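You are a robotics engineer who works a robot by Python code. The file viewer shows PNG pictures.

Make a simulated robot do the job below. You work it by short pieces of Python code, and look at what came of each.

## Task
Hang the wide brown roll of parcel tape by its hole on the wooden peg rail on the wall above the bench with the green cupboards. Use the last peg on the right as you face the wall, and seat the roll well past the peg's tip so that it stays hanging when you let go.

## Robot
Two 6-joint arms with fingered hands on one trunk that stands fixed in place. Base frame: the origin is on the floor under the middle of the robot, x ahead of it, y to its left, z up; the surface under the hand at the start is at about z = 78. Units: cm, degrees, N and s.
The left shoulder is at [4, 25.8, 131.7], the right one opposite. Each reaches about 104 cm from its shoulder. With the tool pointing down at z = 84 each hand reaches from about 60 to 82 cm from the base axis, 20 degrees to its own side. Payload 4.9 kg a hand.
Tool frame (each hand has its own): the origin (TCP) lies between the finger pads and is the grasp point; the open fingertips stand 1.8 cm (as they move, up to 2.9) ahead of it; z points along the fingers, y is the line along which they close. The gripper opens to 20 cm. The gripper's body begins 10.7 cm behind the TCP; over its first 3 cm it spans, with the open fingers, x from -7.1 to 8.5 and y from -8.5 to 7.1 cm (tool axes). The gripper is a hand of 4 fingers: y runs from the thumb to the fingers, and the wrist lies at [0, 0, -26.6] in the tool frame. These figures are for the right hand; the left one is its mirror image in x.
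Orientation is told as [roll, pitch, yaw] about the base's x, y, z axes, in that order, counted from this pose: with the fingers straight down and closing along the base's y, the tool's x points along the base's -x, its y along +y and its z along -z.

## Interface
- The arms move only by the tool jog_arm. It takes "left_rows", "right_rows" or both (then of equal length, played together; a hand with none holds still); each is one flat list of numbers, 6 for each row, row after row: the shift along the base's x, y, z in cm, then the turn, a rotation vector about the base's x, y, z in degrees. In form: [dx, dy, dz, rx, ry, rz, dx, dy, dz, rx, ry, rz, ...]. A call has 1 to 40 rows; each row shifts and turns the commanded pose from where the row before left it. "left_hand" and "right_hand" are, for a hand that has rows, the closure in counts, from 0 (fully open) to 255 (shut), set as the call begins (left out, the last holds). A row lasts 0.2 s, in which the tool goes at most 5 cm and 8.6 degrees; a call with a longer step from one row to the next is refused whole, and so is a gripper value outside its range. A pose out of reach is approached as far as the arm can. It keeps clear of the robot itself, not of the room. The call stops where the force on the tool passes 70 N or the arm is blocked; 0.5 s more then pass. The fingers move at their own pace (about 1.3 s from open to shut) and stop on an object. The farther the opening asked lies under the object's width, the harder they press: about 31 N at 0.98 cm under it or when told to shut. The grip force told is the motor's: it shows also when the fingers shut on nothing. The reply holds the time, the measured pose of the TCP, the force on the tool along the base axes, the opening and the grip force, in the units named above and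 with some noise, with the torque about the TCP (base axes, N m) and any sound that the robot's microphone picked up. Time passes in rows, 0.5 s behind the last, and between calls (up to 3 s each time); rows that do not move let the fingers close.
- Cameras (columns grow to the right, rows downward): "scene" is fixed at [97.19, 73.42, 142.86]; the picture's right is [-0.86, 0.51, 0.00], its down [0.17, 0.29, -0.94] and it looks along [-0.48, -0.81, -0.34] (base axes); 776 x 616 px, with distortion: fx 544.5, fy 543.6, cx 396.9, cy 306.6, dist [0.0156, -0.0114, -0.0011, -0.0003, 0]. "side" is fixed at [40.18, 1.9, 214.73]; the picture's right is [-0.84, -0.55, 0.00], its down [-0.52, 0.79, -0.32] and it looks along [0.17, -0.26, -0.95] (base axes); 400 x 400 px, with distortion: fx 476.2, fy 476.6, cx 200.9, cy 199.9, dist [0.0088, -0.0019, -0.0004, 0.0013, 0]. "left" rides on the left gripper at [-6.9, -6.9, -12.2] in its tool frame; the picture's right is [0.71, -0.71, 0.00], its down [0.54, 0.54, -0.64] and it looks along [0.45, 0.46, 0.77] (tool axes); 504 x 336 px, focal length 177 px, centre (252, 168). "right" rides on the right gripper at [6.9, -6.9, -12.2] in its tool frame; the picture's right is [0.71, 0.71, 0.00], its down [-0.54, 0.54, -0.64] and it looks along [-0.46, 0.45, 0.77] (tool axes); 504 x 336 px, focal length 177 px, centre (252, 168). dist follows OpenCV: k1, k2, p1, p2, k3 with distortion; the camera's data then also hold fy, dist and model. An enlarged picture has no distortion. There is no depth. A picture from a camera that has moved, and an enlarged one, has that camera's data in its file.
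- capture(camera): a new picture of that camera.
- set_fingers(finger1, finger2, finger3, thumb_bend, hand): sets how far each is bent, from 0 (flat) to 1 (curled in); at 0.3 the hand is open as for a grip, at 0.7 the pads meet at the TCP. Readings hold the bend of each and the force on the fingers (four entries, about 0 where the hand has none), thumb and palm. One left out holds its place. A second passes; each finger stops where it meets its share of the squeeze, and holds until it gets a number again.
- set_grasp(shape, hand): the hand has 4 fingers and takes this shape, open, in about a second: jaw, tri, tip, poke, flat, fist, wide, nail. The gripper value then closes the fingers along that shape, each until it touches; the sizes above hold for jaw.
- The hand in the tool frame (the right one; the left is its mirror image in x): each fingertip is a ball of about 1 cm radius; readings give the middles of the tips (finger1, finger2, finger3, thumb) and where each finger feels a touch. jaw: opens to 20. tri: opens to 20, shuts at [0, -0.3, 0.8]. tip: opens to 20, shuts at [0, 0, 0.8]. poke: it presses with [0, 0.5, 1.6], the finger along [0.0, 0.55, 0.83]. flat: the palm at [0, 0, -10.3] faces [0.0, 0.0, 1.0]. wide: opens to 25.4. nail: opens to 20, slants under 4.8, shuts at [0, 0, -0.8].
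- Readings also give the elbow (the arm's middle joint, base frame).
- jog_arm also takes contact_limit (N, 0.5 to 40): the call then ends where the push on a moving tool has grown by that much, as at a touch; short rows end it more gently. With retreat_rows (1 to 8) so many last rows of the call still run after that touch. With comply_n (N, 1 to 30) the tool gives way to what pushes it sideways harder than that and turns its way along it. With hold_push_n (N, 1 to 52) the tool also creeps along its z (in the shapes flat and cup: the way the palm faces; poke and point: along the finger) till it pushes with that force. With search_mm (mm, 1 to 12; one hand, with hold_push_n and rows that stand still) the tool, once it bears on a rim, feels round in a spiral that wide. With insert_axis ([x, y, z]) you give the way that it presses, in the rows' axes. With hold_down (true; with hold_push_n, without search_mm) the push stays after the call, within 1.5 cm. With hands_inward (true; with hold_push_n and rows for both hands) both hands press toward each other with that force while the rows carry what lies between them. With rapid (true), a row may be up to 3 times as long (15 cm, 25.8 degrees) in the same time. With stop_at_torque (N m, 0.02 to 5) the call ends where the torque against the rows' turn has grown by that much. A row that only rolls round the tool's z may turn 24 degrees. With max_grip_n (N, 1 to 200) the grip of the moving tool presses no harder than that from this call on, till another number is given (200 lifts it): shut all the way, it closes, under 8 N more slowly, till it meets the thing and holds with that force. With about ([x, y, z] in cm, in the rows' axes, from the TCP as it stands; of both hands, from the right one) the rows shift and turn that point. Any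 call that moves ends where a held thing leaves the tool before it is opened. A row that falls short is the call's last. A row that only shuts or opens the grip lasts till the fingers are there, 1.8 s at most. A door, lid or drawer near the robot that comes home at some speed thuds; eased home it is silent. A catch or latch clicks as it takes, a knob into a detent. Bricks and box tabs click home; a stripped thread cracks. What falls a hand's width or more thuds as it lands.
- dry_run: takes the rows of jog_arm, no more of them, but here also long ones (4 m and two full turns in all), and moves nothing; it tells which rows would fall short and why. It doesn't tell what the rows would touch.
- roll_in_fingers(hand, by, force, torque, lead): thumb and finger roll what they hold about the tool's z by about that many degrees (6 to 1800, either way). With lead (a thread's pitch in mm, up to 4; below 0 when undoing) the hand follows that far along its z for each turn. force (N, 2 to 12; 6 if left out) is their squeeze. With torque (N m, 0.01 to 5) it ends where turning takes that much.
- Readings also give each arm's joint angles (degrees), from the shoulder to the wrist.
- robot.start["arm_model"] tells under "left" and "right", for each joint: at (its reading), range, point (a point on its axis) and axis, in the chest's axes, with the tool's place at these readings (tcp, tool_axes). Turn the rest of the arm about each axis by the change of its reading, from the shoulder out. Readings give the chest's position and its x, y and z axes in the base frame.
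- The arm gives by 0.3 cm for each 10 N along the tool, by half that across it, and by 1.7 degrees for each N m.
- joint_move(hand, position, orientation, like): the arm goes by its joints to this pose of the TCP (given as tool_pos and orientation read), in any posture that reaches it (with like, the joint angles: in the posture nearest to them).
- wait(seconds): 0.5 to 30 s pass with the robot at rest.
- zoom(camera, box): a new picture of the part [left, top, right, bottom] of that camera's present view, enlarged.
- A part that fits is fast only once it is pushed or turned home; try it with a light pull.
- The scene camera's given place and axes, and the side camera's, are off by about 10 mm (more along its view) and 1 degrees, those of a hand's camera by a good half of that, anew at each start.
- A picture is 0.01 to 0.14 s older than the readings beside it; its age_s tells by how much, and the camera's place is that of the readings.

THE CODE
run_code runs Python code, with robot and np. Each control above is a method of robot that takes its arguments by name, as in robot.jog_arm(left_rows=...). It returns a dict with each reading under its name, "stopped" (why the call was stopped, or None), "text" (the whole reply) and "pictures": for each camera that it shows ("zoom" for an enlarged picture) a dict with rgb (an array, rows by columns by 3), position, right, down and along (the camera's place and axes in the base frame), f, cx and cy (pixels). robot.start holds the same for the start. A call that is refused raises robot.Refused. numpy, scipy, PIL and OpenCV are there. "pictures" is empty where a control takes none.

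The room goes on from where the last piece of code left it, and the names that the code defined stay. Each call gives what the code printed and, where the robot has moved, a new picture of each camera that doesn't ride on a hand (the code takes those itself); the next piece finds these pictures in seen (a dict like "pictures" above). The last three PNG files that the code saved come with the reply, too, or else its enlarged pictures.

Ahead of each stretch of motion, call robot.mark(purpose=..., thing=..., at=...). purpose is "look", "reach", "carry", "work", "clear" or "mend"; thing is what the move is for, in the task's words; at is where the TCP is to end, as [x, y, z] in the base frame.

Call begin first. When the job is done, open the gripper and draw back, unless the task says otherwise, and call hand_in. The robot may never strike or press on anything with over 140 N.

Request:
begin()

```text
The code runs in /workdir/runs/start0.
time_s: 0.0
left_tool_pos: [32.82, 36.43, 129.85]
left_orientation: [-0.2, 0.0, 0.0]
left_force: [0.6, 0.8, -0.9]
left_torque: [0.01, 0.0, 0.0]
left_opening: 19.98
left_grip_force: 0.0
left_shape: jaw
left_bend: [0.3, 0.3, 0.3, 0.3]
left_finger forces: [0.1, 0.0, 0.0, 0.1, 0.0, 0.0]
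left_fingertips: [[-10.94, -0.01, 0.83], [0.0, 10.97, 0.81], [10.95, -0.09, 0.74], [0.03, -11.04, 0.78]]
left_joint angles: [24.1, 135.3, 0.0, 128.6, -71.9, 102.6, -95.8]
left_elbow: [-3.76, 52.1, 157.23]
right_tool_pos: [48.0, -54.64, 129.85]
right_orientation: [-0.1, 0.0, -20.3]
right_force: [0.6, 0.3, -0.3]
right_torque: [0.0, -0.02, 0.0]
right_opening: 20.01
right_grip_force: 0.1
right_shape: jaw
right_bend: [0.3, 0.3, 0.3, 0.3]
right_finger forces: [0.0, 0.0, 0.0, 0.1, 0.0, 0.0]
right_fingertips: [[10.93, 0.0, 0.78], [0.05, 10.86, 0.83], [-10.97, -0.01, 0.81], [0.03, -10.96, 0.85]]
right_joint angles: [-1.8, 132.1, 0.0, 92.6, -80.8, 104.6, 79.4]
right_elbow: [8.18, -53.34, 156.61]
chest position: [0.02, -0.01, 131.7]
chest axes: [[1.0, 0.0, 0.0], [0.0, 1.0, 0.0], [0.0, 0.0, 1.0]]
at 0 s; pictures: scene, side
```

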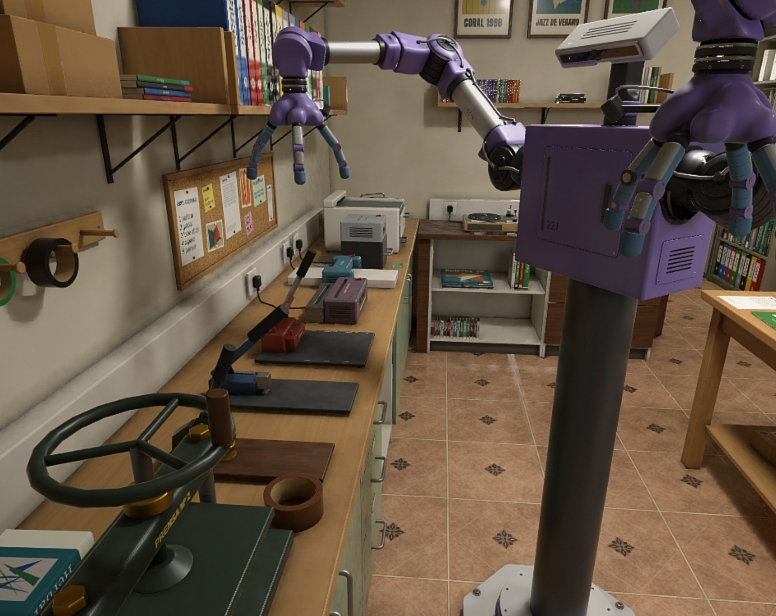

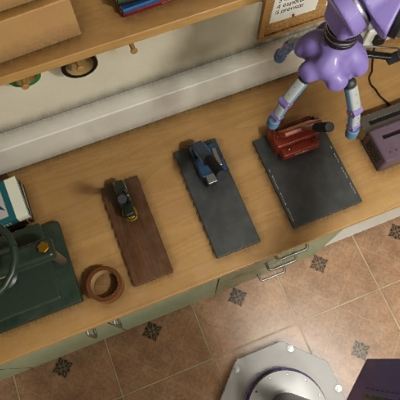

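```python
import json
from PIL import Image
print(robot.start.keys())
for k,p in robot.start['pictures'].items():
    print(k,{a:b for a,b in p.items() if a!='rgb'})
print(robot.start['arm_model'])
def save(p,name):
    Image.fromarray(np.asarray(p['rgb']).astype(np.uint8)).save(name)
Z={}
Z['s_roll']=robot.zoom(camera='scene',box=[230,450,360,560])['pictures']['zoom']
Z['s_peg']=robot.zoom(camera='scene',box=[0,190,150,320])['pictures']['zoom']
Z['t_roll']=robot.zoom(camera='side',box=[60,245,140,325])['pictures']['zoom']
for k in Z:
    print(k,Z[k]['rgb'].shape,{a:b for a,b in Z[k].items() if a!='rgb'}); save(Z[k],k+'.png')
```

```text
dict_keys(['stopped', 'text', 'time_s', 'left_tool_pos', 'left_orientation', 'left_force', 'left_torque', 'left_opening', 'left_grip_force', 'left_shape', 'left_bend', 'left_finger forces', 'left_fingertips', 'left_joint angles', 'left_elbow', 'right_tool_pos', 'right_orientation', 'right_force', 'right_torque', 'right_opening', 'right_grip_force', 'right_shape', 'right_bend', 'right_finger forces', 'right_fingertips', 'right_joint angles', 'right_elbow', 'chest position', 'chest axes', 'pictures', 'arm_model'])
scene {'position': array([ 97.19,  73.42, 142.86]), 'right': array([-0.8597,  0.5108,  0.    ]), 'down': array([ 0.1727,  0.2906, -0.9411]), 'along': array([-0.4807, -0.8091, -0.338 ]), 'f': 544.5, 'cx': 396.9, 'cy': 306.6, 'fy': 543.6, 'dist': array([ 0.0156, -0.0114, -0.0011, -0.0003,  0.    ]), 'model': 'radial', 'age_s': 0.096}
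right {'position': array([ 39.13, -58.39, 142.06]), 'right': array([-4.164e-01,  9.091e-01, -7.000e-04]), 'down': array([0.696 , 0.3193, 0.6432]), 'along': array([ 0.585 ,  0.2674, -0.7658]), 'f': 177.4, 'cx': 252.0, 'cy': 168.0, 'age_s': 0.085}
left {'position': array([ 39.83,  29.55, 142.08]), 'right': array([-0.7069, -0.7073,  0.0014]), 'down': array([-0.5415,  0.5425,  0.6422]), 'along': array([-0.4551,  0.4532, -0.7665]), 'f': 177.4, 'cx': 252.0, 'cy': 168.0, 'age_s': 0.083}
side {'position': array([ 40.18,   1.9 , 214.73]), 'right': array([-0.8375, -0.5464,  0.    ]), 'down': array([-0.5184,  0.7947, -0.3158]), 'along': array([ 0.1725, -0.2645, -0.9488]), 'f': 476.2, 'cx': 200.9, 'cy': 199.9, 'fy': 476.6, 'dist': array([ 0.0088, -0.0019, -0.0004,  0.0013,  0.    ]), 'model': 'radial', 'age_s': 0.1}
{'left': {'at': [24.13, 135.32, 0.0, 128.61, -71.92, 102.59, -95.76], 'range': [[-66.0, 170.0], [-23.0, 147.0], [0.0, 0.0], [2.0, 144.0], [-164.0, 164.0], [-164.0, 164.0], [-172.0, 172.0]], 'point': [[4.0, 18.16, 0.0], [4.0, 25.81, 0.0], [0.75, 33.68, 7.27], [-3.86, 52.05, 25.56], [8.65, 48.26, 26.97], [32.85, 36.39, 24.65], [32.85, 36.38, 19.15]], 'axis': [[0.0, -1.0, 0.0], [0.9126, 0.0, 0.4088], [0.0, 0.0, 0.0], [0.2874, 0.7111, -0.6417], [-0.8946, 0.4387, 0.0855], [-0.0884, 0.8628, 0.4978], [0.0, 0.0028, 1.0]], 'slides': [False, False, False, False, False, False, False], 'tcp': [32.86, 36.32, -1.92], 'tool_axes': [[-1.0, -0.0017, 0.0], [-0.0017, 1.0, -0.0028], [0.0, -0.0028, -1.0]]}, 'right': {'at': [-1.81, 132.14, 0.0, 92.57, -80.84, 104.56, 79.37], 'range': [[-66.0, 170.0], [-23.0, 147.0], [0.0, 0.0], [2.0, 144.0], [-164.0, 164.0], [-164.0, 164.0], [-172.0, 172.0]], 'point': [[4.0, -18.17, 0.0], [4.0, -25.81, 0.0], [4.24, -34.11, 7.51], [8.07, -53.49, 24.92], [20.98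, -55.49, 26.32], [47.97, -54.59, 24.66], [47.97, -54.59, 19.16]], 'axis': [[0.0, -1.0, 0.0], [-0.9995, 0.0, 0.0316], [0.0, 0.0, 0.0], [0.0234, 0.6709, 0.7412], [0.9975, 0.0333, -0.0616], [0.4457, 0.7425, -0.5001], [0.0, 0.0001, -1.0]], 'slides': [False, False, False, False, False, False, False], 'tcp': [47.97, -54.59, -1.92], 'tool_axes': [[-0.9376, 0.3477, 0.0], [0.3477, 0.9376, 0.0001], [0.0, 0.0001, -1.0]]}}
s_roll (616, 776, 3) {'position': array([ 97.19,  73.42, 142.86]), 'right': array([-0.8597,  0.5108,  0.    ]), 'down': array([ 0.1727,  0.2906, -0.9411]), 'along': array([-0.4807, -0.8091, -0.338 ]), 'f': 3047.5, 'cx': 957.1, 'cy': -803.3, 'age_s': 0.096}
s_peg (616, 776, 3) {'position': array([ 97.19,  73.42, 142.86]), 'right': array([-0.8597,  0.5108,  0.    ]), 'down': array([ 0.1727,  0.2906, -0.9411]), 'along': array([-0.4807, -0.8091, -0.338 ]), 'f': 2580.6, 'cx': 1878.7, 'cy': 550.7, 'age_s': 0.096}
t_roll (400, 400, 3) {'position': array([ 40.18,   1.9 , 214.73]), 'right': array([-0.8375, -0.5464,  0.    ]), 'down': array([-0.5184,  0.7947, -0.3158]), 'along': array([ 0.1725, -0.2645, -0.9488]), 'f': 2380.5, 'cx': 704.5, 'cy': -225.2, 'age_s': 0.1}
at 0 s; pictures: s_roll.png, s_peg.png, t_roll.png
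```

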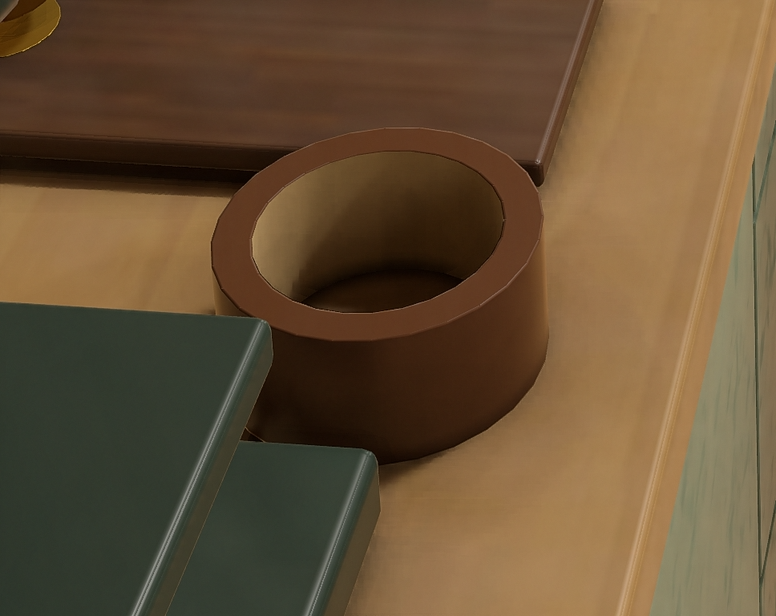

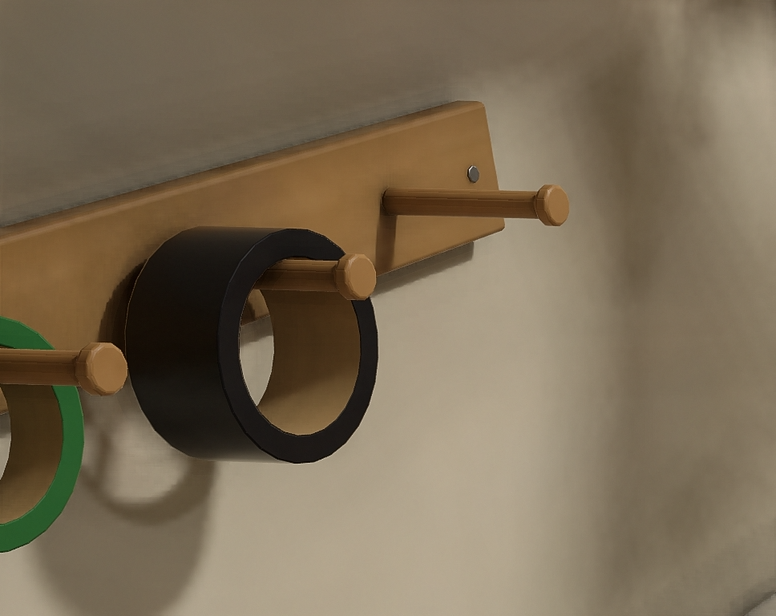

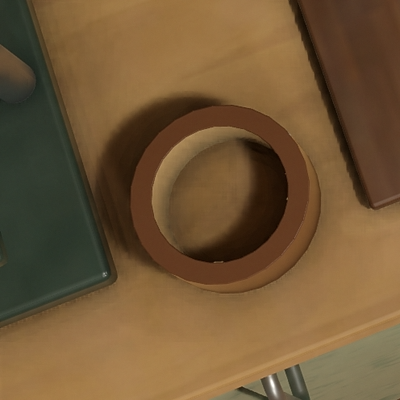

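```python
Z['t_peg']=robot.zoom(camera='side',box=[55,5,155,105])['pictures']['zoom']
save(Z['t_peg'],'t_peg.png')
for c in ['left','right']:
    Z[c+'0']=robot.capture(camera=c)['pictures'][c]
    Image.fromarray(Z[c+'0']['rgb']).resize((1008,672),Image.LANCZOS).save(c+'0.png')
print({a:b for a,b in Z['t_peg'].items() if a!='rgb'})
```

```text
{'position': array([ 40.18,   1.9 , 214.73]), 'right': array([-0.8375, -0.5464,  0.    ]), 'down': array([-0.5184,  0.7947, -0.3158]), 'along': array([ 0.1725, -0.2645, -0.9488]), 'f': 1904.8, 'cx': 583.6, 'cy': 778.2, 'age_s': 0.1}
at 0 s; pictures: t_peg.png, left0.png, right0.png
```

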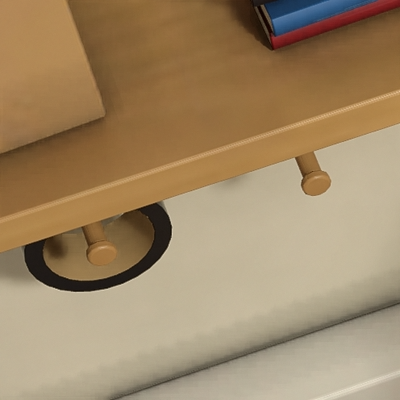

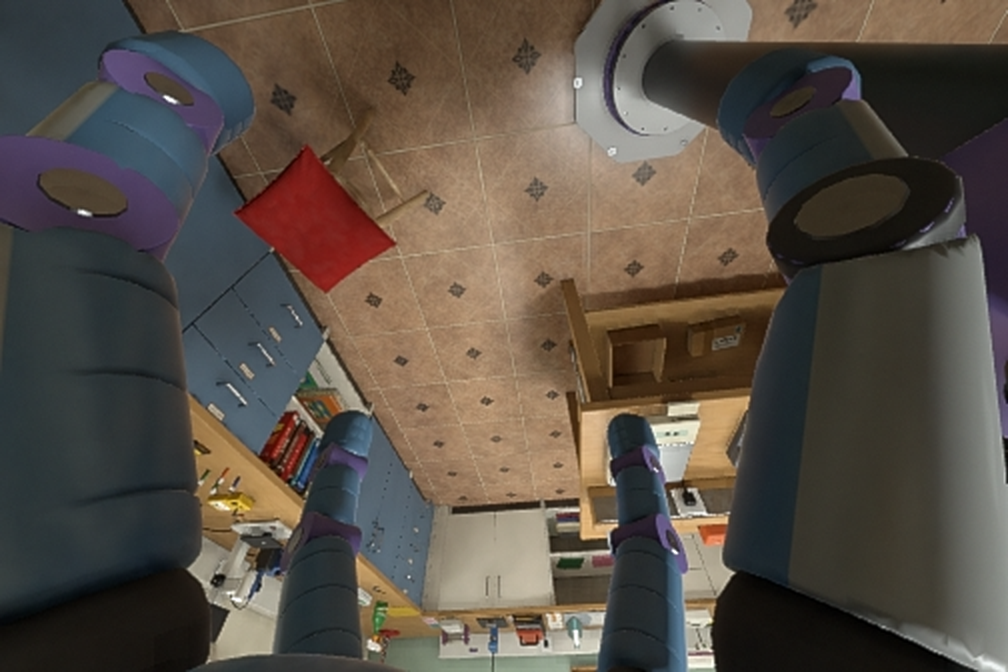

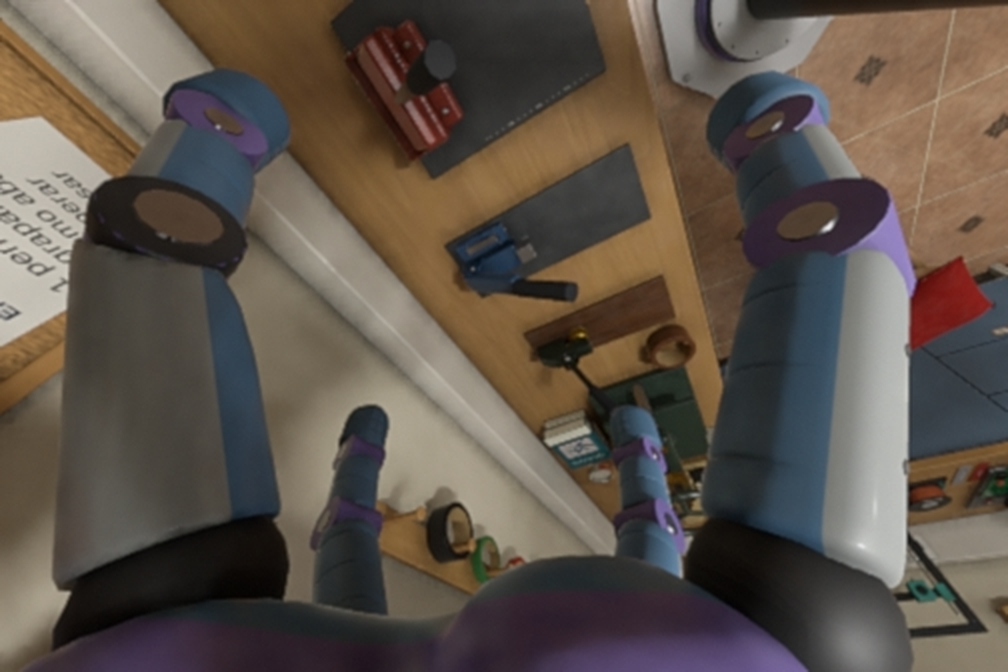

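```python
import cv2
from scipy.spatial.transform import Rotation as Rot
from scipy.optimize import least_squares
np.set_printoptions(precision=2,suppress=True)
def ray(p,u,v):
    if 'dist' in p:
        K=np.array([[p['f'],0,p['cx']],[0,p.get('fy',p['f']),p['cy']],[0,0,1]])
        x,y=cv2.undistortPoints(np.array([[[u,v]]],float),K,np.array(p['dist'],float))[0,0]
    else:
        x=(u-p['cx'])/p['f'];y=(v-p['cy'])/p['f']
    d=x*np.array(p['right'])+y*np.array(p['down'])+np.array(p['along'])
    return np.array(p['position'],float),d/np.linalg.norm(d)
def proj(p,X):
    X=np.atleast_2d(X)-np.array(p['position'])
    c=np.stack([X@np.array(p['right']),X@np.array(p['down']),X@np.array(p['along'])],1)
    if 'dist' in p:
        K=np.array([[p['f'],0,p['cx']],[0,p.get('fy',p['f']),p['cy']],[0,0,1]])
        return cv2.projectPoints(c,np.zeros(3),np.zeros(3),K,np.array(p['dist'],float))[0][:,0]
    return np.stack([c[:,0]/c[:,2]*p['f']+p['cx'],c[:,1]/c[:,2]*p['f']+p['cy']],1)
def tri(*rs):
    A=np.zeros((3,3));b=np.zeros(3)
    for o,d in rs:
        M=np.eye(3)-np.outer(d,d);A+=M;b+=M@o
    X=np.linalg.solve(A,b)
    return X,[round(float(np.linalg.norm(np.cross(X-o,d))),2) for o,d in rs]
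def onz(r,z):
    o,d=r;return o+d*(z-o[2])/d[2]
print('roll top',tri(ray(Z['s_roll'],377,231),ray(Z['t_roll'],219,195)))
print('peg tip',tri(ray(Z['s_peg'],556,205),ray(Z['t_peg'],316,184)))
print('peg2 tip',tri(ray(Z['s_peg'],360,277),ray(Z['t_peg'],102,254)))
print('board corner',tri(ray(Z['s_roll'],539,165),ray(Z['t_roll'],372,203)))
print('press base corner',tri(ray(Z['s_roll'],372,455),ray(Z['t_roll'],107,275)))
S=robot.start['pictures']['scene'];T=robot.start['pictures']['side']
for uv in [(0,367),(200,281),(399,203)]: print('edge',onz(ray(T,*uv),78))
for uv in [(326,615),(400,300),(418,222)]: print('edge s',onz(ray(S,*uv),78))
for uv in [(131,196),(309,195),(220,105),(219,285)]: print('roll',onz(ray(Z['t_roll'],*uv),83))
Z['t_a']=robot.zoom(camera='side',box=[0,160,200,360])['pictures']['zoom']
Z['s_a']=robot.zoom(camera='scene',box=[0,340,400,616])['pictures']['zoom']
Z['s_b']=robot.zoom(camera='scene',box=[0,0,380,320])['pictures']['zoom']
Image.fromarray(Z['t_a']['rgb']).resize((800,800),Image.LANCZOS).save('t_a.png')
save(Z['s_a'],'s_a.png');save(Z['s_b'],'s_b.png')
```

```text
roll top (array([73.45,  0.1 , 83.02]), [0.28, 0.28])
peg tip (array([ 90.43, -46.6 , 119.99]), [0.09, 0.09])
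peg2 tip (array([ 97.93, -35.96, 120.07]), [0.1, 0.1])
board corner (array([66.63, -4.24, 79.89]), [0.16, 0.16])
press base corner (array([76.35,  7.  , 81.41]), [0.23, 0.23])
edge [84.6  33.44 78.  ]
edge [ 51.9  -15.59  78.  ]
edge [ 14.55 -67.97  78.  ]
edge s [76.98 20.47 78.  ]
edge s [  0.33 -87.4   78.  ]
edge s [ -85.83 -208.97   78.  ]
roll [77.23  2.92 83.  ]
roll [69.05 -2.49 83.  ]
roll [76.15 -3.81 83.  ]
roll [70.27  4.14 83.  ]
at 0 s; pictures: t_a.png, s_a.png, s_b.png
```

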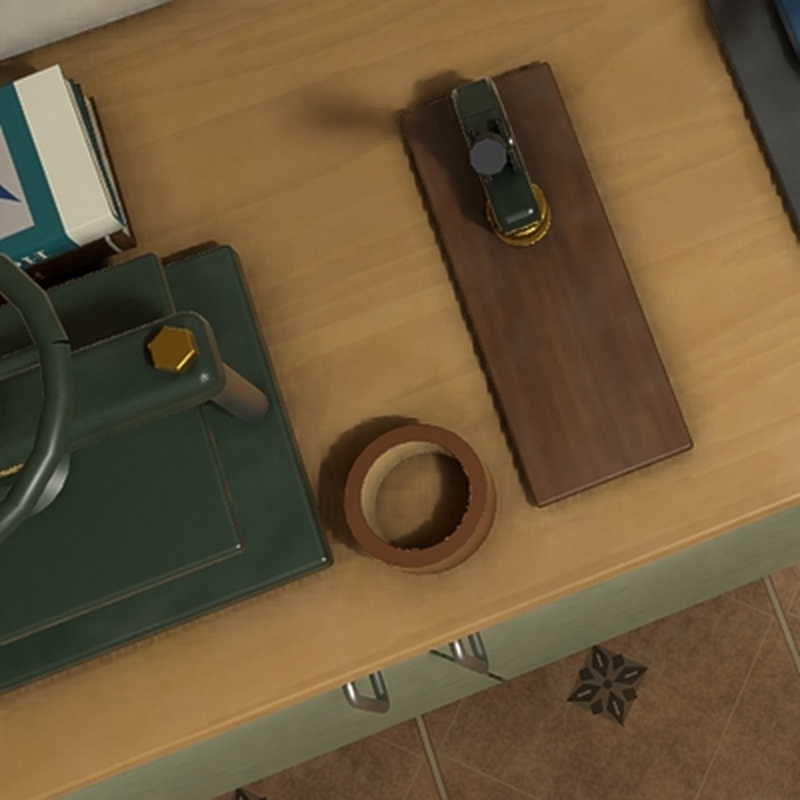

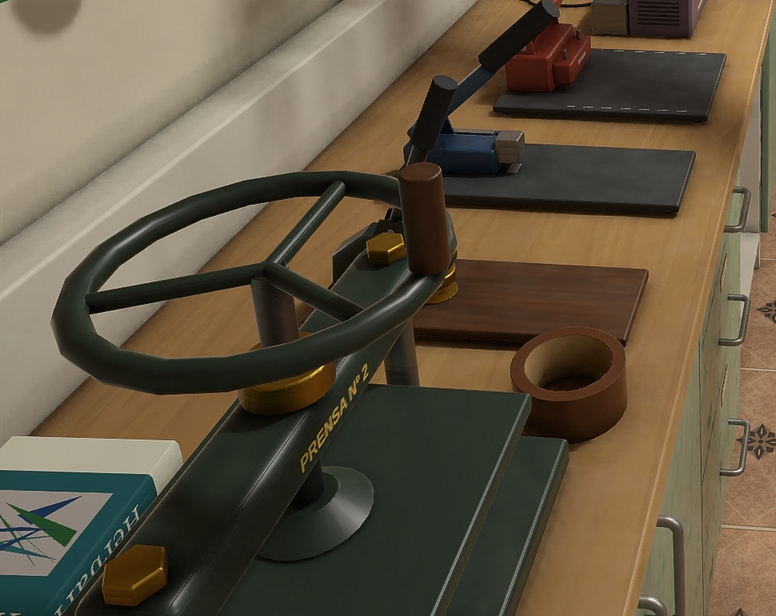

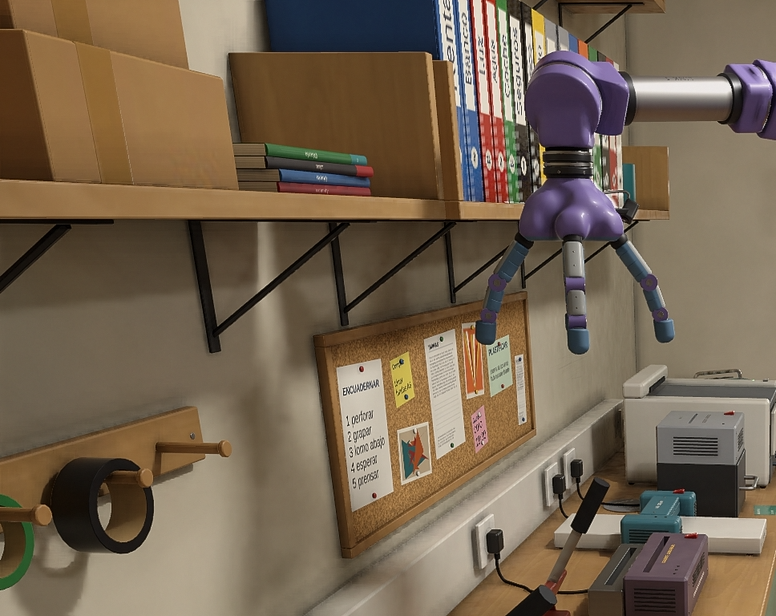

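```python
th=np.radians(-34.9)
N=np.array([np.cos(th),np.sin(th),0]);A=np.array([-np.sin(th),np.cos(th),0]);U=np.array([0,0,1.])
def bf(X): return np.array([X@N,X@A,X[2]])
def fb(n,a,z): return n*N+a*A+z*U
def ta(u,v): return ray(Z['t_a'],u/2,v/2)
sa=lambda u,v: ray(Z['s_a'],u,v)
for nm,r in dict(roll=(ray(Z['s_roll'],377,231),ray(Z['t_roll'],219,195)),
   peg=(ray(Z['s_peg'],556,205),ray(Z['t_peg'],316,184)),
   peg2=(ray(Z['s_peg'],360,277),ray(Z['t_peg'],102,254)),
   basecorner=(sa(567,443),ta(329,563)),platen=(sa(529,396),ta(239,547)),nut=(sa(385,241),ta(171,349)),
   lever=(sa(444,81),ta(489,153)),board=(sa(629,336),ta(540,502)),board2=(sa(647,269),ta(692,445))).items():
    X,e=tri(*r);print(nm,X,bf(X),e)
# wheel: circle in a horizontal plane
pts_s=[(66,330),(130,374),(220,378),(320,350),(420,293),(445,240),(380,188),(300,183),(200,207),(100,262)]
pts_t=[(5,270),(45,315),(57,380),(50,450),(10,525)]
def res(x):
    return [np.linalg.norm(onz(r,x[2])[:2]-x[:2])-x[3] for r in [sa(*p) for p in pts_s]+[ta(*p) for p in pts_t]]
s=least_squares(res,[90,20,110,13]);print('wheel',s.x,bf(s.x[:3]),np.round(s.fun,1))
hb=onz(sa(428,268),s.x[2]+1);print('handle base',hb,bf(hb))
def onplane(r,nrm,c):
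    o,d=r;return o+d*(c-o@nrm)/(d@nrm)
print('handle top',bf(onplane(sa(420,172),A,hb@A)))
tip,_=tri(ray(Z['s_peg'],556,205),ray(Z['t_peg'],316,184))
pb=onplane(ray(Z['s_peg'],388,202),A,tip@A);print('peg base',pb,bf(pb))
wall=pb@N+2
sb=lambda u,v: ray(Z['s_b'],u,v)
for nm,uv in dict(brk_bot=(215,350),brk_top=(194,222),brk2=(345,325),cork=(318,336)).items():
    print(nm,bf(onplane(sb(*uv),N,wall)))
b=onplane(sb(215,350),N,wall)
print('brk front',bf(onplane(sb(340,226),A,b@A)))
for uv in [(484,102),(503,230)]: print('rail',bf(onplane(ray(Z['s_peg'],*uv),N,pb@N)))
AM=robot.start['arm_model']['right'];CH=np.array(robot.start['chest position'])
def fk(q,full=False):
    R=np.eye(3);t=np.zeros(3);P=[]
    for i in range(7):
        p=np.array(AM['point'][i]);P.append(R@p+t+CH)
        ax=np.array(AM['axis'][i])
        if np.linalg.norm(ax)<.5: continue
        Ri=Rot.from_rotvec(ax/np.linalg.norm(ax)*np.radians(q[i]-AM['at'][i])).as_matrix()
        t=t+R@(p-Ri@p);R=R@Ri
    X=R@np.array(AM['tcp'])+t+CH;Rt=R@np.array(AM['tool_axes']).T
    return (X,Rt,P) if full else (X,Rt)
R0=np.diag([-1.,1,-1])
def ori2R(o): return Rot.from_euler('xyz',o,degrees=True).as_matrix()@R0
def R2ori(R): return Rot.from_matrix(R@R0).as_euler('xyz',degrees=True)
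idx=[0,1,3,4,5,6]
def ik(X,R,q0):
    def f(x):
        q=np.zeros(7);q[idx]=x;a,b=fk(q)
        return np.r_[a-X,30*Rot.from_matrix(b@R.T).as_rotvec()]
    rg=np.array(AM['range'])[idx]
    s=least_squares(f,np.clip(np.array(q0)[idx],rg[:,0]+.01,rg[:,1]-.01),bounds=(rg[:,0],rg[:,1]))
    q=np.zeros(7);q[idx]=s.x
    return q,np.linalg.norm(s.fun)
q0=np.array(AM['at'])
for e in [2,10,20,25,30,40]:
    q=q0.copy();q[3]=e;print(e,np.linalg.norm(fk(q,True)[2][5]-fk(q,True)[2][1]))
```

```text
roll [73.45  0.1  83.02] [60.18 42.1  83.02] [0.28, 0.28]
peg [ 90.43 -46.6  119.99] [100.83  13.52 119.99] [0.09, 0.09]
peg2 [ 97.93 -35.96 120.07] [100.9   26.54 120.07] [0.1, 0.1]
basecorner [76.18  6.99 81.09] [58.48 49.32 81.09] [0.33, 0.33]
platen [79.58  9.15 88.73] [60.03 53.03 88.73] [0.19, 0.19]
nut [ 86.97   1.37 100.17] [ 70.54  50.88 100.17] [0.14, 0.14]
lever [ 77.14 -19.03 102.93] [ 74.16  28.53 102.93] [0.09, 0.09]
board [66.3  -4.28 80.19] [56.82 34.42 80.19] [0.0, 0.0]
board2 [ 59.91 -13.62  79.86] [56.93 23.11 79.86] [0.29, 0.29]
wheel [ 95.25  12.97 107.55   9.91] [ 70.69  65.13 107.55] [ 0.1 -0.1 -0.  -0.2  0.1 -0.  -0.3  0.  -0.   0.1  0.   0.1 -0.2  0.
  0.4]
handle base [ 87.58  19.5  108.55] [ 60.67  66.11 108.55]
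handle top [ 60.43  66.11 114.66]
peg base [ 96.38 -50.76 119.96] [108.09  13.52 119.96]
brk_bot [110.09  -2.82 127.83]
brk_top [110.09  -3.06 141.79]
brk2 [110.09 -36.2  127.36]
cork [110.09 -27.69 126.72]
brk front [ 93.28  -2.82 141.39]
rail [108.09   5.66 122.81]
rail [108.09   5.98 117.08]
2 77.20695973559774
10 77.38249056180226
20 77.0723547768792
25 76.69722542075661
30 76.17625017986778
40 74.70101814625033
at 0 s; pictures: none, as the robot has not moved
```

```python
def rv(v): return Rot.from_rotvec(np.radians(v)).as_matrix()
roll=np.array([73.45,0.1,80.7])
dsh=np.array([69.4,25.9,0]);dsh/=np.linalg.norm(dsh)
Rg=rv(8*np.cross(dsh,U))@ori2R([0,0,10])
print('tool z',Rg[:,2],R2ori(Rg))
Xg=roll-1.9*Rg[:,2]
Xpre=Xg-13*Rg[:,2]
Rp=rv(-90*A)@Rg;print('peg tool z',bf(Rp[:,2]),bf(Rp[:,0]),bf(Rp[:,1]),R2ori(Rp))
q=q0
for nm,X,R in [('pre',Xpre,Rg),('g',Xg,Rg),('pp',fb(92,13.5,118.5),Rp),('p',fb(103.5,13.5,117),Rp)]:
    q,e=ik(X,R,q);P=fk(q,True)[2];print(nm,X,q,round(e,2),'elbow',bf(P[3]),'wrist',bf(P[5]))
for uv in [(200,315),(222,385),(175,312),(205,402)]: print('crossbar',bf(onz(ta(*uv),99)))
Z['t_b']=robot.zoom(camera='side',box=[160,90,360,290])['pictures']['zoom']
Image.fromarray(Z['t_b']['rgb']).resize((800,800),Image.LANCZOS).save('t_b.png')
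def path_rows(X0,Ra,ctrl,Rb,n,rs=(0,1),ease=True):
    """Bezier path through control points, eased; rotation by slerp between fractions rs"""
    from scipy.special import comb
    C=np.array([X0]+list(ctrl));m=len(C)-1
    s=np.linspace(0,1,400)
    B=sum(comb(m,i)*np.outer(s**i*(1-s)**(m-i),C[i]) for i in range(m+1))
    L=np.r_[0,np.cumsum(np.linalg.norm(np.diff(B,axis=0),axis=1))];L/=max(L[-1],1e-9)
    t=np.linspace(0,1,n+1);u=(0.35*t+0.65*(3*t**2-2*t**3)) if ease else t
    P=np.stack([np.interp(u,L,B[:,k]) for k in range(3)],1)
    w=Rot.from_matrix(Rb@Ra.T).as_rotvec()
    f=np.clip((u-rs[0])/(rs[1]-rs[0]),0,1);f=0.5*f+0.5*(3*f**2-2*f**3)
    rows=np.c_[np.diff(P,axis=0),np.outer(np.diff(f),np.degrees(w))]
    poses=[(P[i],Rot.from_rotvec(w*f[i]).as_matrix()@Ra) for i in range(n+1)]
    return rows,poses
Xs=np.array(robot.start['right_tool_pos']);Rs=ori2R(robot.start['right_orientation'])
rows,poses=path_rows(Xs,Rs,[fb(62,15,127),fb(56,40,113),Xpre],Rg,22)
q=q0
for X,R in poses:
    q,e=ik(X,R,q);print(bf(X),q,round(e,2))
print(np.linalg.norm(rows[:,:3],axis=1).max())
print(robot.dry_run(right_rows=rows.ravel().tolist())['text'])
```

```text
tool z [ 0.13  0.05 -0.99] [ 1.46 -7.87  9.9 ]
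peg tool z [0.99 0.11 0.08] [ 0.14 -0.7  -0.7 ] [-0.03  0.71 -0.71] [-96.38 -44.66  66.19]
pre [71.51 -0.63 95.45] [-38.46 147.     0.   120.44  64.17  15.29 -16.04] 32.99 elbow [ 47.78 -22.95 154.17] wrist [ 58.04  -4.27 120.42]
g [73.2   0.01 82.58] [-51.59 147.     0.   115.21  84.23  21.1  -43.32] 36.63 elbow [ 51.49 -20.36 148.57] wrist [ 58.64  -6.08 111.99]
pp [ 83.18 -41.57 118.5 ] [-44.78 147.     0.   106.3   10.12 -75.7   47.4 ] 11.86 elbow [ 49.69 -21.61 151.6 ] wrist [ 66.07  -4.86 119.28]
p [ 92.61 -48.15 117.  ] [-53.34 147.     0.    87.18  -0.64 -61.7   52.1 ] 13.81 elbow [ 51.9  -20.07 147.75] wrist [ 75.79  -6.88 118.62]
crossbar [72.2  48.83 99.  ]
crossbar [67.43 48.82 99.  ]
crossbar [72.97 50.22 99.  ]
crossbar [66.8  50.09 99.  ]
[ 70.63 -17.35 129.85] [ -1.87 132.27   0.    92.46 -80.83 104.62  79.22] 0.0
[ 70.25 -15.94 129.72] [ -2.83 134.32   0.    93.29 -77.78 102.32  80.51] 0.0
[ 69.74 -14.02 129.51] [ -4.14 137.21   0.    94.31 -73.62  99.21  82.01] 0.0
[ 69.11 -11.63 129.22] [ -5.75 140.89   0.    95.42 -68.48  95.45  83.47] 0.0
[ 68.37  -8.83 128.82] [ -7.6  145.32   0.    96.49 -62.49  91.24  84.61] 0.0
[ 67.55  -5.68 128.29] [ -7.67 147.     0.    98.92 -58.11  86.47  86.23] 1.3
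[ 66.66  -2.23 127.61] [ -6.94 147.     0.   102.12 -54.6   81.03  87.99] 3.43
[ 65.71   1.45 126.76] [ -6.51 147.     0.   105.31 -50.86  75.04  89.29] 5.69
[ 64.74   5.31 125.73] [ -6.45 147.     0.   108.4  -46.92  68.59  90.01] 8.07
[ 63.75   9.28 124.49] [ -6.83 147.     0.   111.35 -42.79  61.76  90.02] 10.52
[ 62.78  13.29 123.04] [ -7.69 147.     0.   114.09 -38.45  54.69  89.21] 13.03
[ 61.84  17.29 121.36] [ -9.06 147.     0.   116.56 -33.79  47.55  87.4 ] 15.56
[ 60.96  21.19 119.45] [-10.94 147.     0.   118.7  -28.63  40.55  84.37] 18.09
[ 60.16  24.93 117.31] [-13.29 147.     0.   120.45 -22.66  33.92  79.82] 20.59
[ 59.46  28.41 114.93] [-16.04 147.     0.   121.79 -15.42  27.9   73.29] 22.99
[ 58.9   31.56 112.36] [-19.1  147.     0.   122.69  -6.35  22.75  64.25] 25.26
[ 58.5   34.29 109.61] [-22.37 147.     0.   123.15   5.05  18.76  52.22] 27.32
[ 58.28  36.53 106.77] [-25.72 147.     0.   123.21  18.52  16.09  37.53] 29.09
[ 58.22  38.21 103.93] [-28.99 147.     0.   122.92  32.51  14.73  21.87] 30.53
[ 58.32  39.35 101.25] [-32.04 147.     0.   122.38  44.78  14.36   7.71] 31.6
[58.53 40.01 98.86] [-34.71 147.     0.   121.71  54.04  14.55  -3.34] 32.33
[58.78 40.31 96.9 ] [-36.88 147.     0.   121.02  60.3   14.94 -11.09] 32.76
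[59.   40.4  95.45] [-38.46 147.     0.   120.44  64.14  15.3  -16.01] 32.99
4.434623201006304
right hand would fall short: row 5, 6, 7, 8, 9, 10, 11, 12, 13, 14, 15, 16, 17, 18, 20 (row 5: joint 2 at its end (1 is at the shoulder); short by 2.3 cm and 1.0 degrees; no clear posture reaches the last pose from here; it does with the tool turned by [29.0, 5.0, 4.0] degrees about the base axes)
right fingertips at the last pose, as now bent (base frame): [[60.9, -2.4, 93.1], [69.7, 10.2, 94.9], [82.2, 1.3, 96.1], [73.5, -11.4, 94.3]]
at 0 s; pictures: scene, side, t_b.png
```

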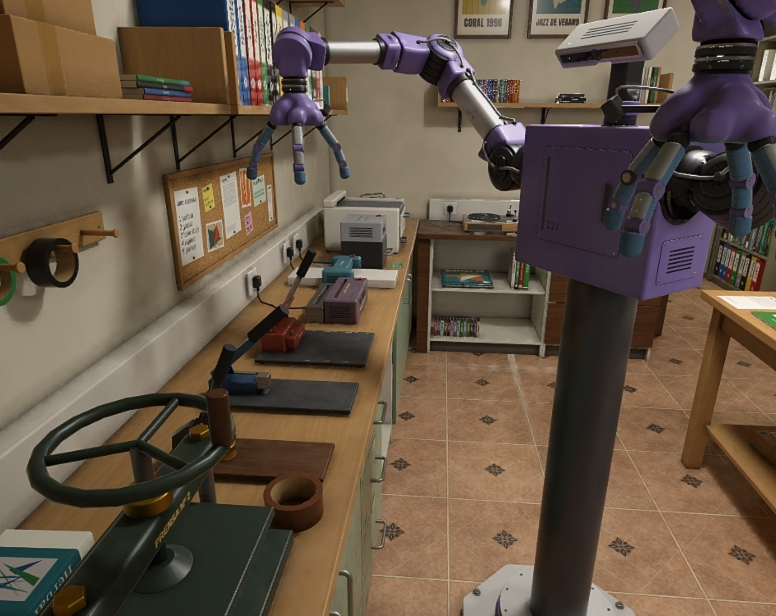

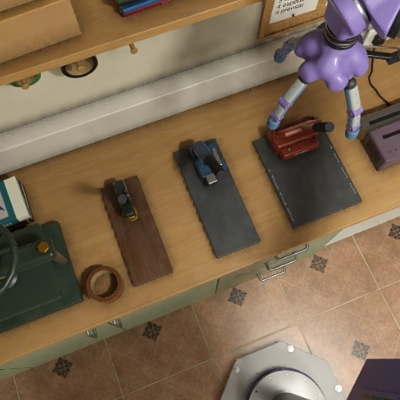

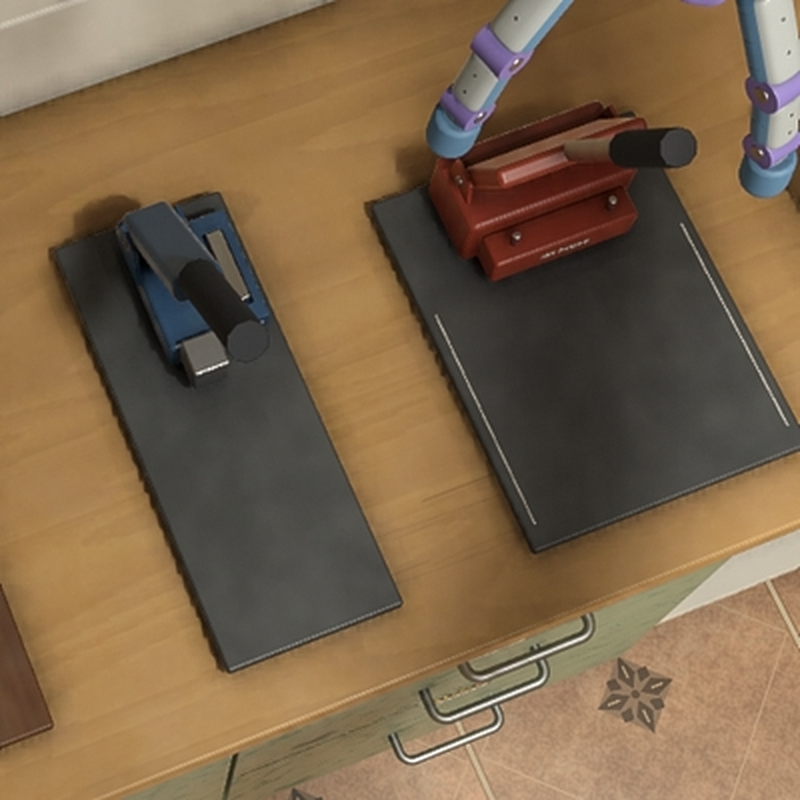

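```python
AMS=robot.start['arm_model']
def fk(q,full=False,h='right'):
    AM=AMS[h]
    R=np.eye(3);t=np.zeros(3);P=[]
    for i in range(7):
        p=np.array(AM['point'][i]);P.append(R@p+t+CH)
        ax=np.array(AM['axis'][i])
        if np.linalg.norm(ax)<.5: continue
        Ri=Rot.from_rotvec(ax/np.linalg.norm(ax)*np.radians(q[i]-AM['at'][i])).as_matrix()
        t=t+R@(p-Ri@p);R=R@Ri
    X=R@np.array(AM['tcp'])+t+CH;Rt=R@np.array(AM['tool_axes']).T
    return (X,Rt,P) if full else (X,Rt)
def ik(X,R,q0,h='right'):
    def f(x):
        q=np.zeros(7);q[idx]=x;a,b=fk(q,h=h)
        return np.r_[a-X,30*Rot.from_matrix(b@R.T).as_rotvec()]
    rg=np.array(AMS[h]['range'])[idx]
    s=least_squares(f,np.clip(np.array(q0)[idx],rg[:,0]+.01,rg[:,1]-.01),bounds=(rg[:,0],rg[:,1]),max_nfev=60)
    q=np.zeros(7);q[idx]=s.x
    return q,np.linalg.norm(s.fun)
print('wrist y (base) for right arm, rows j2, cols j4; and dist')
js=[2,15,30,45,60,75,90,105,120,135]
print('     ',js)
print('dist ',np.array([np.linalg.norm(fk([0,0,0,e,0,0,0],True)[2][5]-fk([0,0,0,e,0,0,0],True)[2][1]) for e in js]))
for j2 in [-23,-10,0,15,30,60,90,110,120,130,140,147]:
    print(j2,np.array([fk([0,j2,0,e,0,0,0],True)[2][5][1] for e in js]).round(1))
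rng=np.random.default_rng(0)
def allik(X,R,h='right',n=30):
    rg=np.array(AMS[h]['range']);out=[]
    for i in range(n):
        q,e=ik(X,R,rng.uniform(rg[:,0],rg[:,1]+1e-9),h)
        if not any(np.abs(q-a).max()<3 for a,_ in out): out.append((q,e))
    return sorted(out,key=lambda t:t[1])[:4]
for nm,X,R in [('g',Xg,Rg),('pp',fb(92,13.5,118.5),Rp),('p',fb(103.5,13.5,117),Rp)]:
    for q,e in allik(X,R): print(nm,q,round(e,2),fk(q,True)[2][3])
```

```text
wrist y (base) for right arm, rows j2, cols j4; and dist
      [2, 15, 30, 45, 60, 75, 90, 105, 120, 135]
dist  [77.21 77.3  76.18 73.75 70.06 65.18 59.18 52.17 44.28 35.63]
-23 [  4.4   4.1   2.9   0.7  -2.3  -6.   -9.9 -14.  -17.9 -21.3]
-10 [-12.4 -12.5 -13.1 -14.  -15.4 -17.  -18.8 -20.6 -22.3 -23.8]
0 [-25.8 -25.8 -25.8 -25.8 -25.8 -25.8 -25.8 -25.8 -25.8 -25.8]
15 [-45.8 -45.6 -44.8 -43.3 -41.3 -39.  -36.3 -33.6 -31.1 -28.8]
30 [-64.4 -64.1 -62.5 -59.7 -55.8 -51.2 -46.1 -40.9 -35.9 -31.6]
60 [-92.7 -92.1 -89.4 -84.5 -77.8 -69.8 -61.  -52.  -43.4 -35.8]
90 [-103.  -102.4  -99.2  -93.6  -85.9  -76.6  -66.4  -56.   -46.1  -37.3]
110 [-98.4 -97.8 -94.8 -89.5 -82.3 -73.5 -64.  -54.2 -44.9 -36.6]
120 [-92.7 -92.2 -89.4 -84.5 -77.8 -69.8 -61.  -52.  -43.4 -35.8]
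130 [-85.  -84.5 -82.1 -77.7 -71.8 -64.7 -56.9 -49.  -41.4 -34.6]
140 [-75.5 -75.1 -73.  -69.4 -64.4 -58.5 -51.9 -45.2 -38.9 -33.2]
147 [-67.9 -67.6 -65.8 -62.7 -58.5 -53.5 -47.9 -42.3 -36.9 -32.1]
g [ 46.17 -21.21   0.    44.93 134.26 102.61  62.87] 0.0 [ 31.39 -12.31 109.97]
g [  46.17  -21.21    0.     44.95   18.24 -102.64  -53.17] 0.0 [ 31.39 -12.31 109.97]
g [ 70.27 -19.47   0.     2.    16.5  -81.29 -56.42] 2.68 [ 38.25 -13.37 122.91]
g [ 70.26 -19.48   0.     2.   150.02  81.28  77.12] 2.68 [ 38.24 -13.37 122.9 ]
pp [ 26.45   4.73   0.    92.71 120.71  42.47  78.34] 0.0 [ 23.52 -28.89  99.86]
pp [ 26.45   4.73   0.    92.74 -37.26 -42.49 -79.69] 0.0 [ 23.52 -28.89  99.86]
pp [-44.78 147.     0.   106.3   10.12 -75.7   47.41] 11.86 [ 28.4  -46.15 151.6 ]
pp [-43.34 147.     0.   110.58 148.41  82.51 172.  ] 12.98 [ 27.89 -46.15 152.21]
p [ 40.77  10.01   0.    66.49 -48.12 -31.24 -67.91] 0.0 [ 30.51 -32.3  106.01]
p [ 40.77  10.01   0.    66.47 115.93  31.22  96.22] 0.0 [ 30.51 -32.3  106.01]
p [  42.52   19.43    0.     57.39 -164.      4.06   39.37] 10.21 [ 30.23 -38.23 107.97]
p [-53.34 147.     0.    87.18  -0.64 -61.7   52.1 ] 13.81 [ 31.09 -46.15 147.75]
at 0 s; pictures: none, as the robot has not moved
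```

```python
tb=lambda u,v: ray(Z['t_b'],u/2,v/2)
for nm,r in dict(blue=(sa(548,10),tb(248,341)),red=(sb(600,483),tb(680,148))).items():
    X,e=tri(*r);print(nm,X,bf(X),e)
# shelf front edge: intersection of the two viewing planes
def plane(r1,r2): 
    n=np.cross(r1[1],r2[1]);n/=np.linalg.norm(n);return n,n@r1[0]
n1,c1=plane(sb(0,181),sb(440,201))
for uv in [(0,217),(399,92)]:
    print('shelf top front',bf(onplane(ray(Z['t_peg'],*uv),n1,c1)))
n1,c1=plane(sb(0,219),sb(440,220))
for uv in [(0,250),(399,122)]:
    print('shelf bottom front',bf(onplane(ray(Z['t_peg'],*uv),n1,c1)))
def grasp_pose(yaw,tilt=9):
    Rg=rv(tilt*np.cross(A,U))@ori2R([0,0,yaw]);return roll-1.9*Rg[:,2],Rg
def handpts(X,R,r=12):
    L=[[r,0,1.8],[-r,0,1.8],[0,r,1.8],[0,-r,1.8],[9,-9,-12],[8,0,-11],[-8,0,-11],[0,8,-11],[0,-8,-11]]
    return X+np.array(L)@R.T
def evalpath(qa,qb,show=False):
    Xa=fk(qa)[0];Xb=fk(qb)[0];dev=0;nmax=0;zmin=999
    for t in np.linspace(0,1,21):
        q=qa+(qb-qa)*t;X,R,P=fk(q,True)
        d=Xb-Xa;s=np.clip((X-Xa)@d/(d@d),0,1);dv=np.linalg.norm(X-Xa-s*d);dev=max(dev,dv)
        H=handpts(X,R);nmax=max(nmax,(H@N).max());zmin=min(zmin,X[2])
        if show: print(round(t,2),'tcp',bf(X).round(0),'dir',bf(R[:,2]),'wrist',bf(P[5]).round(0),'elb',P[3].round(0),'dev',round(dv),'nmax',round((H@N).max()),'zmin',round(H[:,2].min()))
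    return round(dev,1),round(nmax,1),round(zmin,1)
for yaw in [10,-80,100]:
    Xg,Rg=grasp_pose(yaw)
    for nm,X in [('g',Xg),('pre',Xg-13*Rg[:,2]),('pre25',Xg-25*Rg[:,2]-3*A)]:
        for q,e in allik(X,Rg,n=14):
            if e<.5: print(yaw,nm,q.round(0),evalpath(q0,q))
```

```text
blue [ 60.25 -38.54 100.56] [ 71.47   2.86 100.56] [0.21, 0.21]
red [ 43.37 -62.1  106.94] [ 71.1  -26.12 106.94] [0.22, 0.22]
shelf top front [ 86.67  29.58 144.38]
shelf top front [ 86.39  11.35 144.25]
shelf bottom front [ 86.67  30.22 142.28]
shelf bottom front [ 86.5   11.52 142.14]
10 g [  48.  -19.    0.   43.   26. -103.  -54.] (np.float64(45.8), np.float64(114.4), np.float64(79.3))
10 g [ 48. -19.   0.  43. 141. 103.  61.] (np.float64(37.7), np.float64(104.8), np.float64(79.9))
10 pre [ 48. -20.   0.  62. 124. 131.  44.] (np.float64(30.0), np.float64(99.5), np.float64(91.7))
10 pre [  48.  -20.    0.   62.   40. -131.  -40.] (np.float64(41.6), np.float64(112.2), np.float64(90.2))
-80 g [  48.  -19.    0.   43.   26. -103.   36.] (np.float64(45.9), np.float64(113.7), np.float64(79.3))
-80 pre [  48.  -20.    0.   62.   40. -131.   50.] (np.float64(41.6), np.float64(111.6), np.float64(90.2))
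100 g [ 48. -19.   0.  43. 141. 103. -29.] (np.float64(37.7), np.float64(103.5), np.float64(79.9))
100 g [  48.  -19.    0.   43.   26. -103. -144.] (np.float64(45.8), np.float64(113.6), np.float64(79.3))
100 pre [  48.  -20.    0.   62.   40. -131. -130.] (np.float64(41.6), np.float64(111.6), np.float64(90.2))
at 0 s; pictures: none, as the robot has not moved
```

```python
Xg,Rg=grasp_pose(10);Xpre=Xg-12*Rg[:,2]
qpre,e=ik(Xpre,Rg,[48,-20,0,62,40,-131,-40]);print(qpre,e)
def one_row(X,R,Xa=Xs,Ra=Rs): return np.r_[X-Xa,np.degrees(Rot.from_matrix(R@Ra.T).as_rotvec())].tolist()
print(robot.dry_run(right_rows=one_row(Xpre,Rg))['text'])
print(robot.dry_run(right_rows=one_row(Xg,Rg))['text'])
from scipy.optimize import minimize
def seg(qa,qb,n=15):
    out=[fk(qa+(qb-qa)*t,True) for t in np.linspace(0,1,n)]
    X=np.array([o[0] for o in out]);d=X[-1]-X[0]
    s=np.clip((X-X[0])@d/(d@d),0,1);dev=np.linalg.norm(X-X[0]-np.outer(s,d),axis=1).max()
    H=np.concatenate([handpts(o[0],o[1]) for o in out])
    rot=sum(Rot.from_matrix(out[i+1][1]@out[i][1].T).magnitude() for i in range(n-1))
    return X,H,dev,rot,out
def cost(x,v=False):
    q=np.zeros(7);q[idx]=x
    X,H,dev,rot,out=seg(q0,q)
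    L=np.linalg.norm(np.diff(X,axis=0),axis=1).sum()+np.linalg.norm(X[-1]-Xpre)
    rot2=Rot.from_matrix(Rg@out[-1][1].T).magnitude()
    p=lambda z:max(0,z)**2
    Hn=H[18:]@N
    pen=p(dev-13)+p(Hn.max()-80)+p(114-H[:,2].min())+p(min(X[0,2],X[-1,2])-X[:,2].min()-2)+p(q[3]-128)+p(q[1]-40)+p(q[5]+40)+p(-15-q[1])+p(33-min(o[2][5][0] for o in out))
    if v: print('L',L,'dev',dev,'rot',np.degrees(rot),np.degrees(rot2),'pen',pen)
    return L+15*(rot+rot2)+2*pen
best=[]
for x0 in [[10,30,125,-20,-50,0],[0,10,120,0,-80,-10],[20,35,125,-60,-45,20]]:
    s=minimize(cost,x0,method='Powell',options=dict(maxfev=900,xtol=.3,ftol=1e-3));print(s.x,s.fun);cost(s.x,True);best.append((s.fun,s.x))
qv=np.zeros(7);qv[idx]=min(best,key=lambda t:t[0])[1]
print(evalpath(q0,qv,True))
```

```text
[  47.48  -20.31    0.     60.67   38.51 -129.13  -41.37] 8.58809271012e-14
right hand would fall short: row 1 (row 1: joint 2 at its end (1 is at the shoulder); short by 53.7 cm and 25.0 degrees; no clear posture reaches the last pose from here; it does with the tool turned by [15.0, 2.0, 2.0] degrees about the base axes)
right fingertips at the last pose, as now bent (base frame): [[61.6, -3.3, 92.4], [70.3, 9.1, 94.8], [82.9, 0.3, 94.8], [74.2, -12.3, 92.3]]
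right hand would fall short: row 1 (row 1: joint 2 at its end (1 is at the shoulder); short by 59.8 cm and 25.0 degrees; no clear posture reaches the last pose from here)
right fingertips at the last pose, as now bent (base frame): [[62.6, -1.8, 80.5], [71.4, 10.7, 82.9], [84.0, 1.8, 82.9], [75.3, -10.7, 80.5]]
[  6.57  35.45 129.73  48.92 -39.42  -7.32] 168.40549285575628
L 87.74983026750002 dev 8.383910538616684 rot 156.20852736567312 96.13297799340793 pen 7.296405484466539
[  25.39   39.91  128.78   42.84  -39.84 -102.08] 194.10945373621703
L 106.44445778869354 dev 8.393615632473749 rot 193.6382138540981 113.97693070248212 pen 3.5657697124319734
[ 17.21  31.94 129.13  54.45 -39.74  -5.92] 186.11823679810215
L 98.62359646762087 dev 8.276099654967291 rot 161.2944730779225 104.56595423582226 pen 8.946271609861306
0.0 tcp [ 71. -17. 130.] dir [-0.  0. -1.] wrist [ 71. -17. 156.] elb [  8. -54. 157.] dev 0 nmax 82 zmin 128
0.05 tcp [ 70. -14. 127.] dir [-0.02  0.16 -0.99] wrist [ 71. -18. 153.] elb [  8. -56. 154.] dev 2 nmax 81 zmin 123
0.1 tcp [ 70. -10. 125.] dir [-0.04  0.33 -0.94] wrist [ 71. -19. 150.] elb [  8. -57. 152.] dev 4 nmax 80 zmin 120
0.15 tcp [ 70.  -7. 124.] dir [-0.06  0.48 -0.87] wrist [ 71. -19. 147.] elb [  7. -59. 149.] dev 4 nmax 79 zmin 118
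0.2 tcp [ 69.  -3. 124.] dir [-0.08  0.63 -0.78] wrist [ 71. -20. 145.] elb [  7. -60. 146.] dev 4 nmax 78 zmin 116
0.25 tcp [ 69.   0. 124.] dir [-0.08  0.75 -0.65] wrist [ 71. -20. 142.] elb [  7. -61. 143.] dev 3 nmax 77 zmin 116
0.3 tcp [ 68.   3. 126.] dir [-0.07  0.85 -0.52] wrist [ 70. -19. 139.] elb [  7. -62. 140.] dev 2 nmax 77 zmin 117
0.35 tcp [ 68.   6. 127.] dir [-0.05  0.93 -0.37] wrist [ 70. -19. 137.] elb [  7. -63. 137.] dev 0 nmax 77 zmin 118
0.4 tcp [ 69.   8. 129.] dir [-0.01  0.98 -0.22] wrist [ 69. -18. 135.] elb [  7. -63. 134.] dev 2 nmax 78 zmin 119
0.45 tcp [ 69.   9. 130.] dir [ 0.04  1.   -0.08] wrist [ 68. -17. 132.] elb [  7. -63. 131.] dev 4 nmax 78 zmin 119
0.5 tcp [ 70.  10. 132.] dir [0.1  0.99 0.05] wrist [ 67. -16. 131.] elb [  7. -63. 128.] dev 5 nmax 79 zmin 119
0.55 tcp [ 71.  11. 133.] dir [0.18 0.97 0.15] wrist [ 66. -15. 129.] elb [  8. -62. 125.] dev 7 nmax 80 zmin 119
0.6 tcp [ 72.  11. 134.] dir [0.26 0.94 0.23] wrist [ 65. -14. 128.] elb [  8. -62. 122.] dev 8 nmax 81 zmin 118
0.65 tcp [ 72.  11. 134.] dir [0.34 0.9  0.28] wrist [ 63. -13. 126.] elb [  8. -61. 119.] dev 8 nmax 82 zmin 118
0.7 tcp [ 73.  11. 133.] dir [0.41 0.86 0.3 ] wrist [ 62. -11. 125.] elb [  8. -59. 116.] dev 8 nmax 82 zmin 118
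0.75 tcp [ 73.  12. 132.] dir [0.48 0.83 0.29] wrist [ 61. -10. 125.] elb [  9. -58. 113.] dev 8 nmax 82 zmin 117
0.8 tcp [ 73.  13. 131.] dir [0.53 0.81 0.26] wrist [ 59.  -9. 124.] elb [  9. -56. 111.] dev 7 nmax 82 zmin 116
0.85 tcp [ 73.  14. 130.] dir [0.56 0.8  0.22] wrist [ 58.  -8. 124.] elb [ 10. -54. 108.] dev 6 nmax 82 zmin 115
0.9 tcp [ 71.  15. 128.] dir [0.57 0.8  0.17] wrist [ 56.  -7. 124.] elb [ 10. -52. 106.] dev 4 nmax 81 zmin 114
0.95 tcp [ 70.  16. 127.] dir [0.56 0.82 0.11] wrist [ 55.  -5. 124.] elb [ 10. -50. 104.] dev 2 nmax 79 zmin 114
1.0 tcp [ 67.  18. 126.] dir [0.52 0.85 0.06] wrist [ 53.  -5. 124.] elb [ 11. -47. 102.] dev 0 nmax 77 zmin 113
(np.float64(8.4), np.float64(82.2), np.float64(124.0))
at 0 s; pictures: scene, side
```

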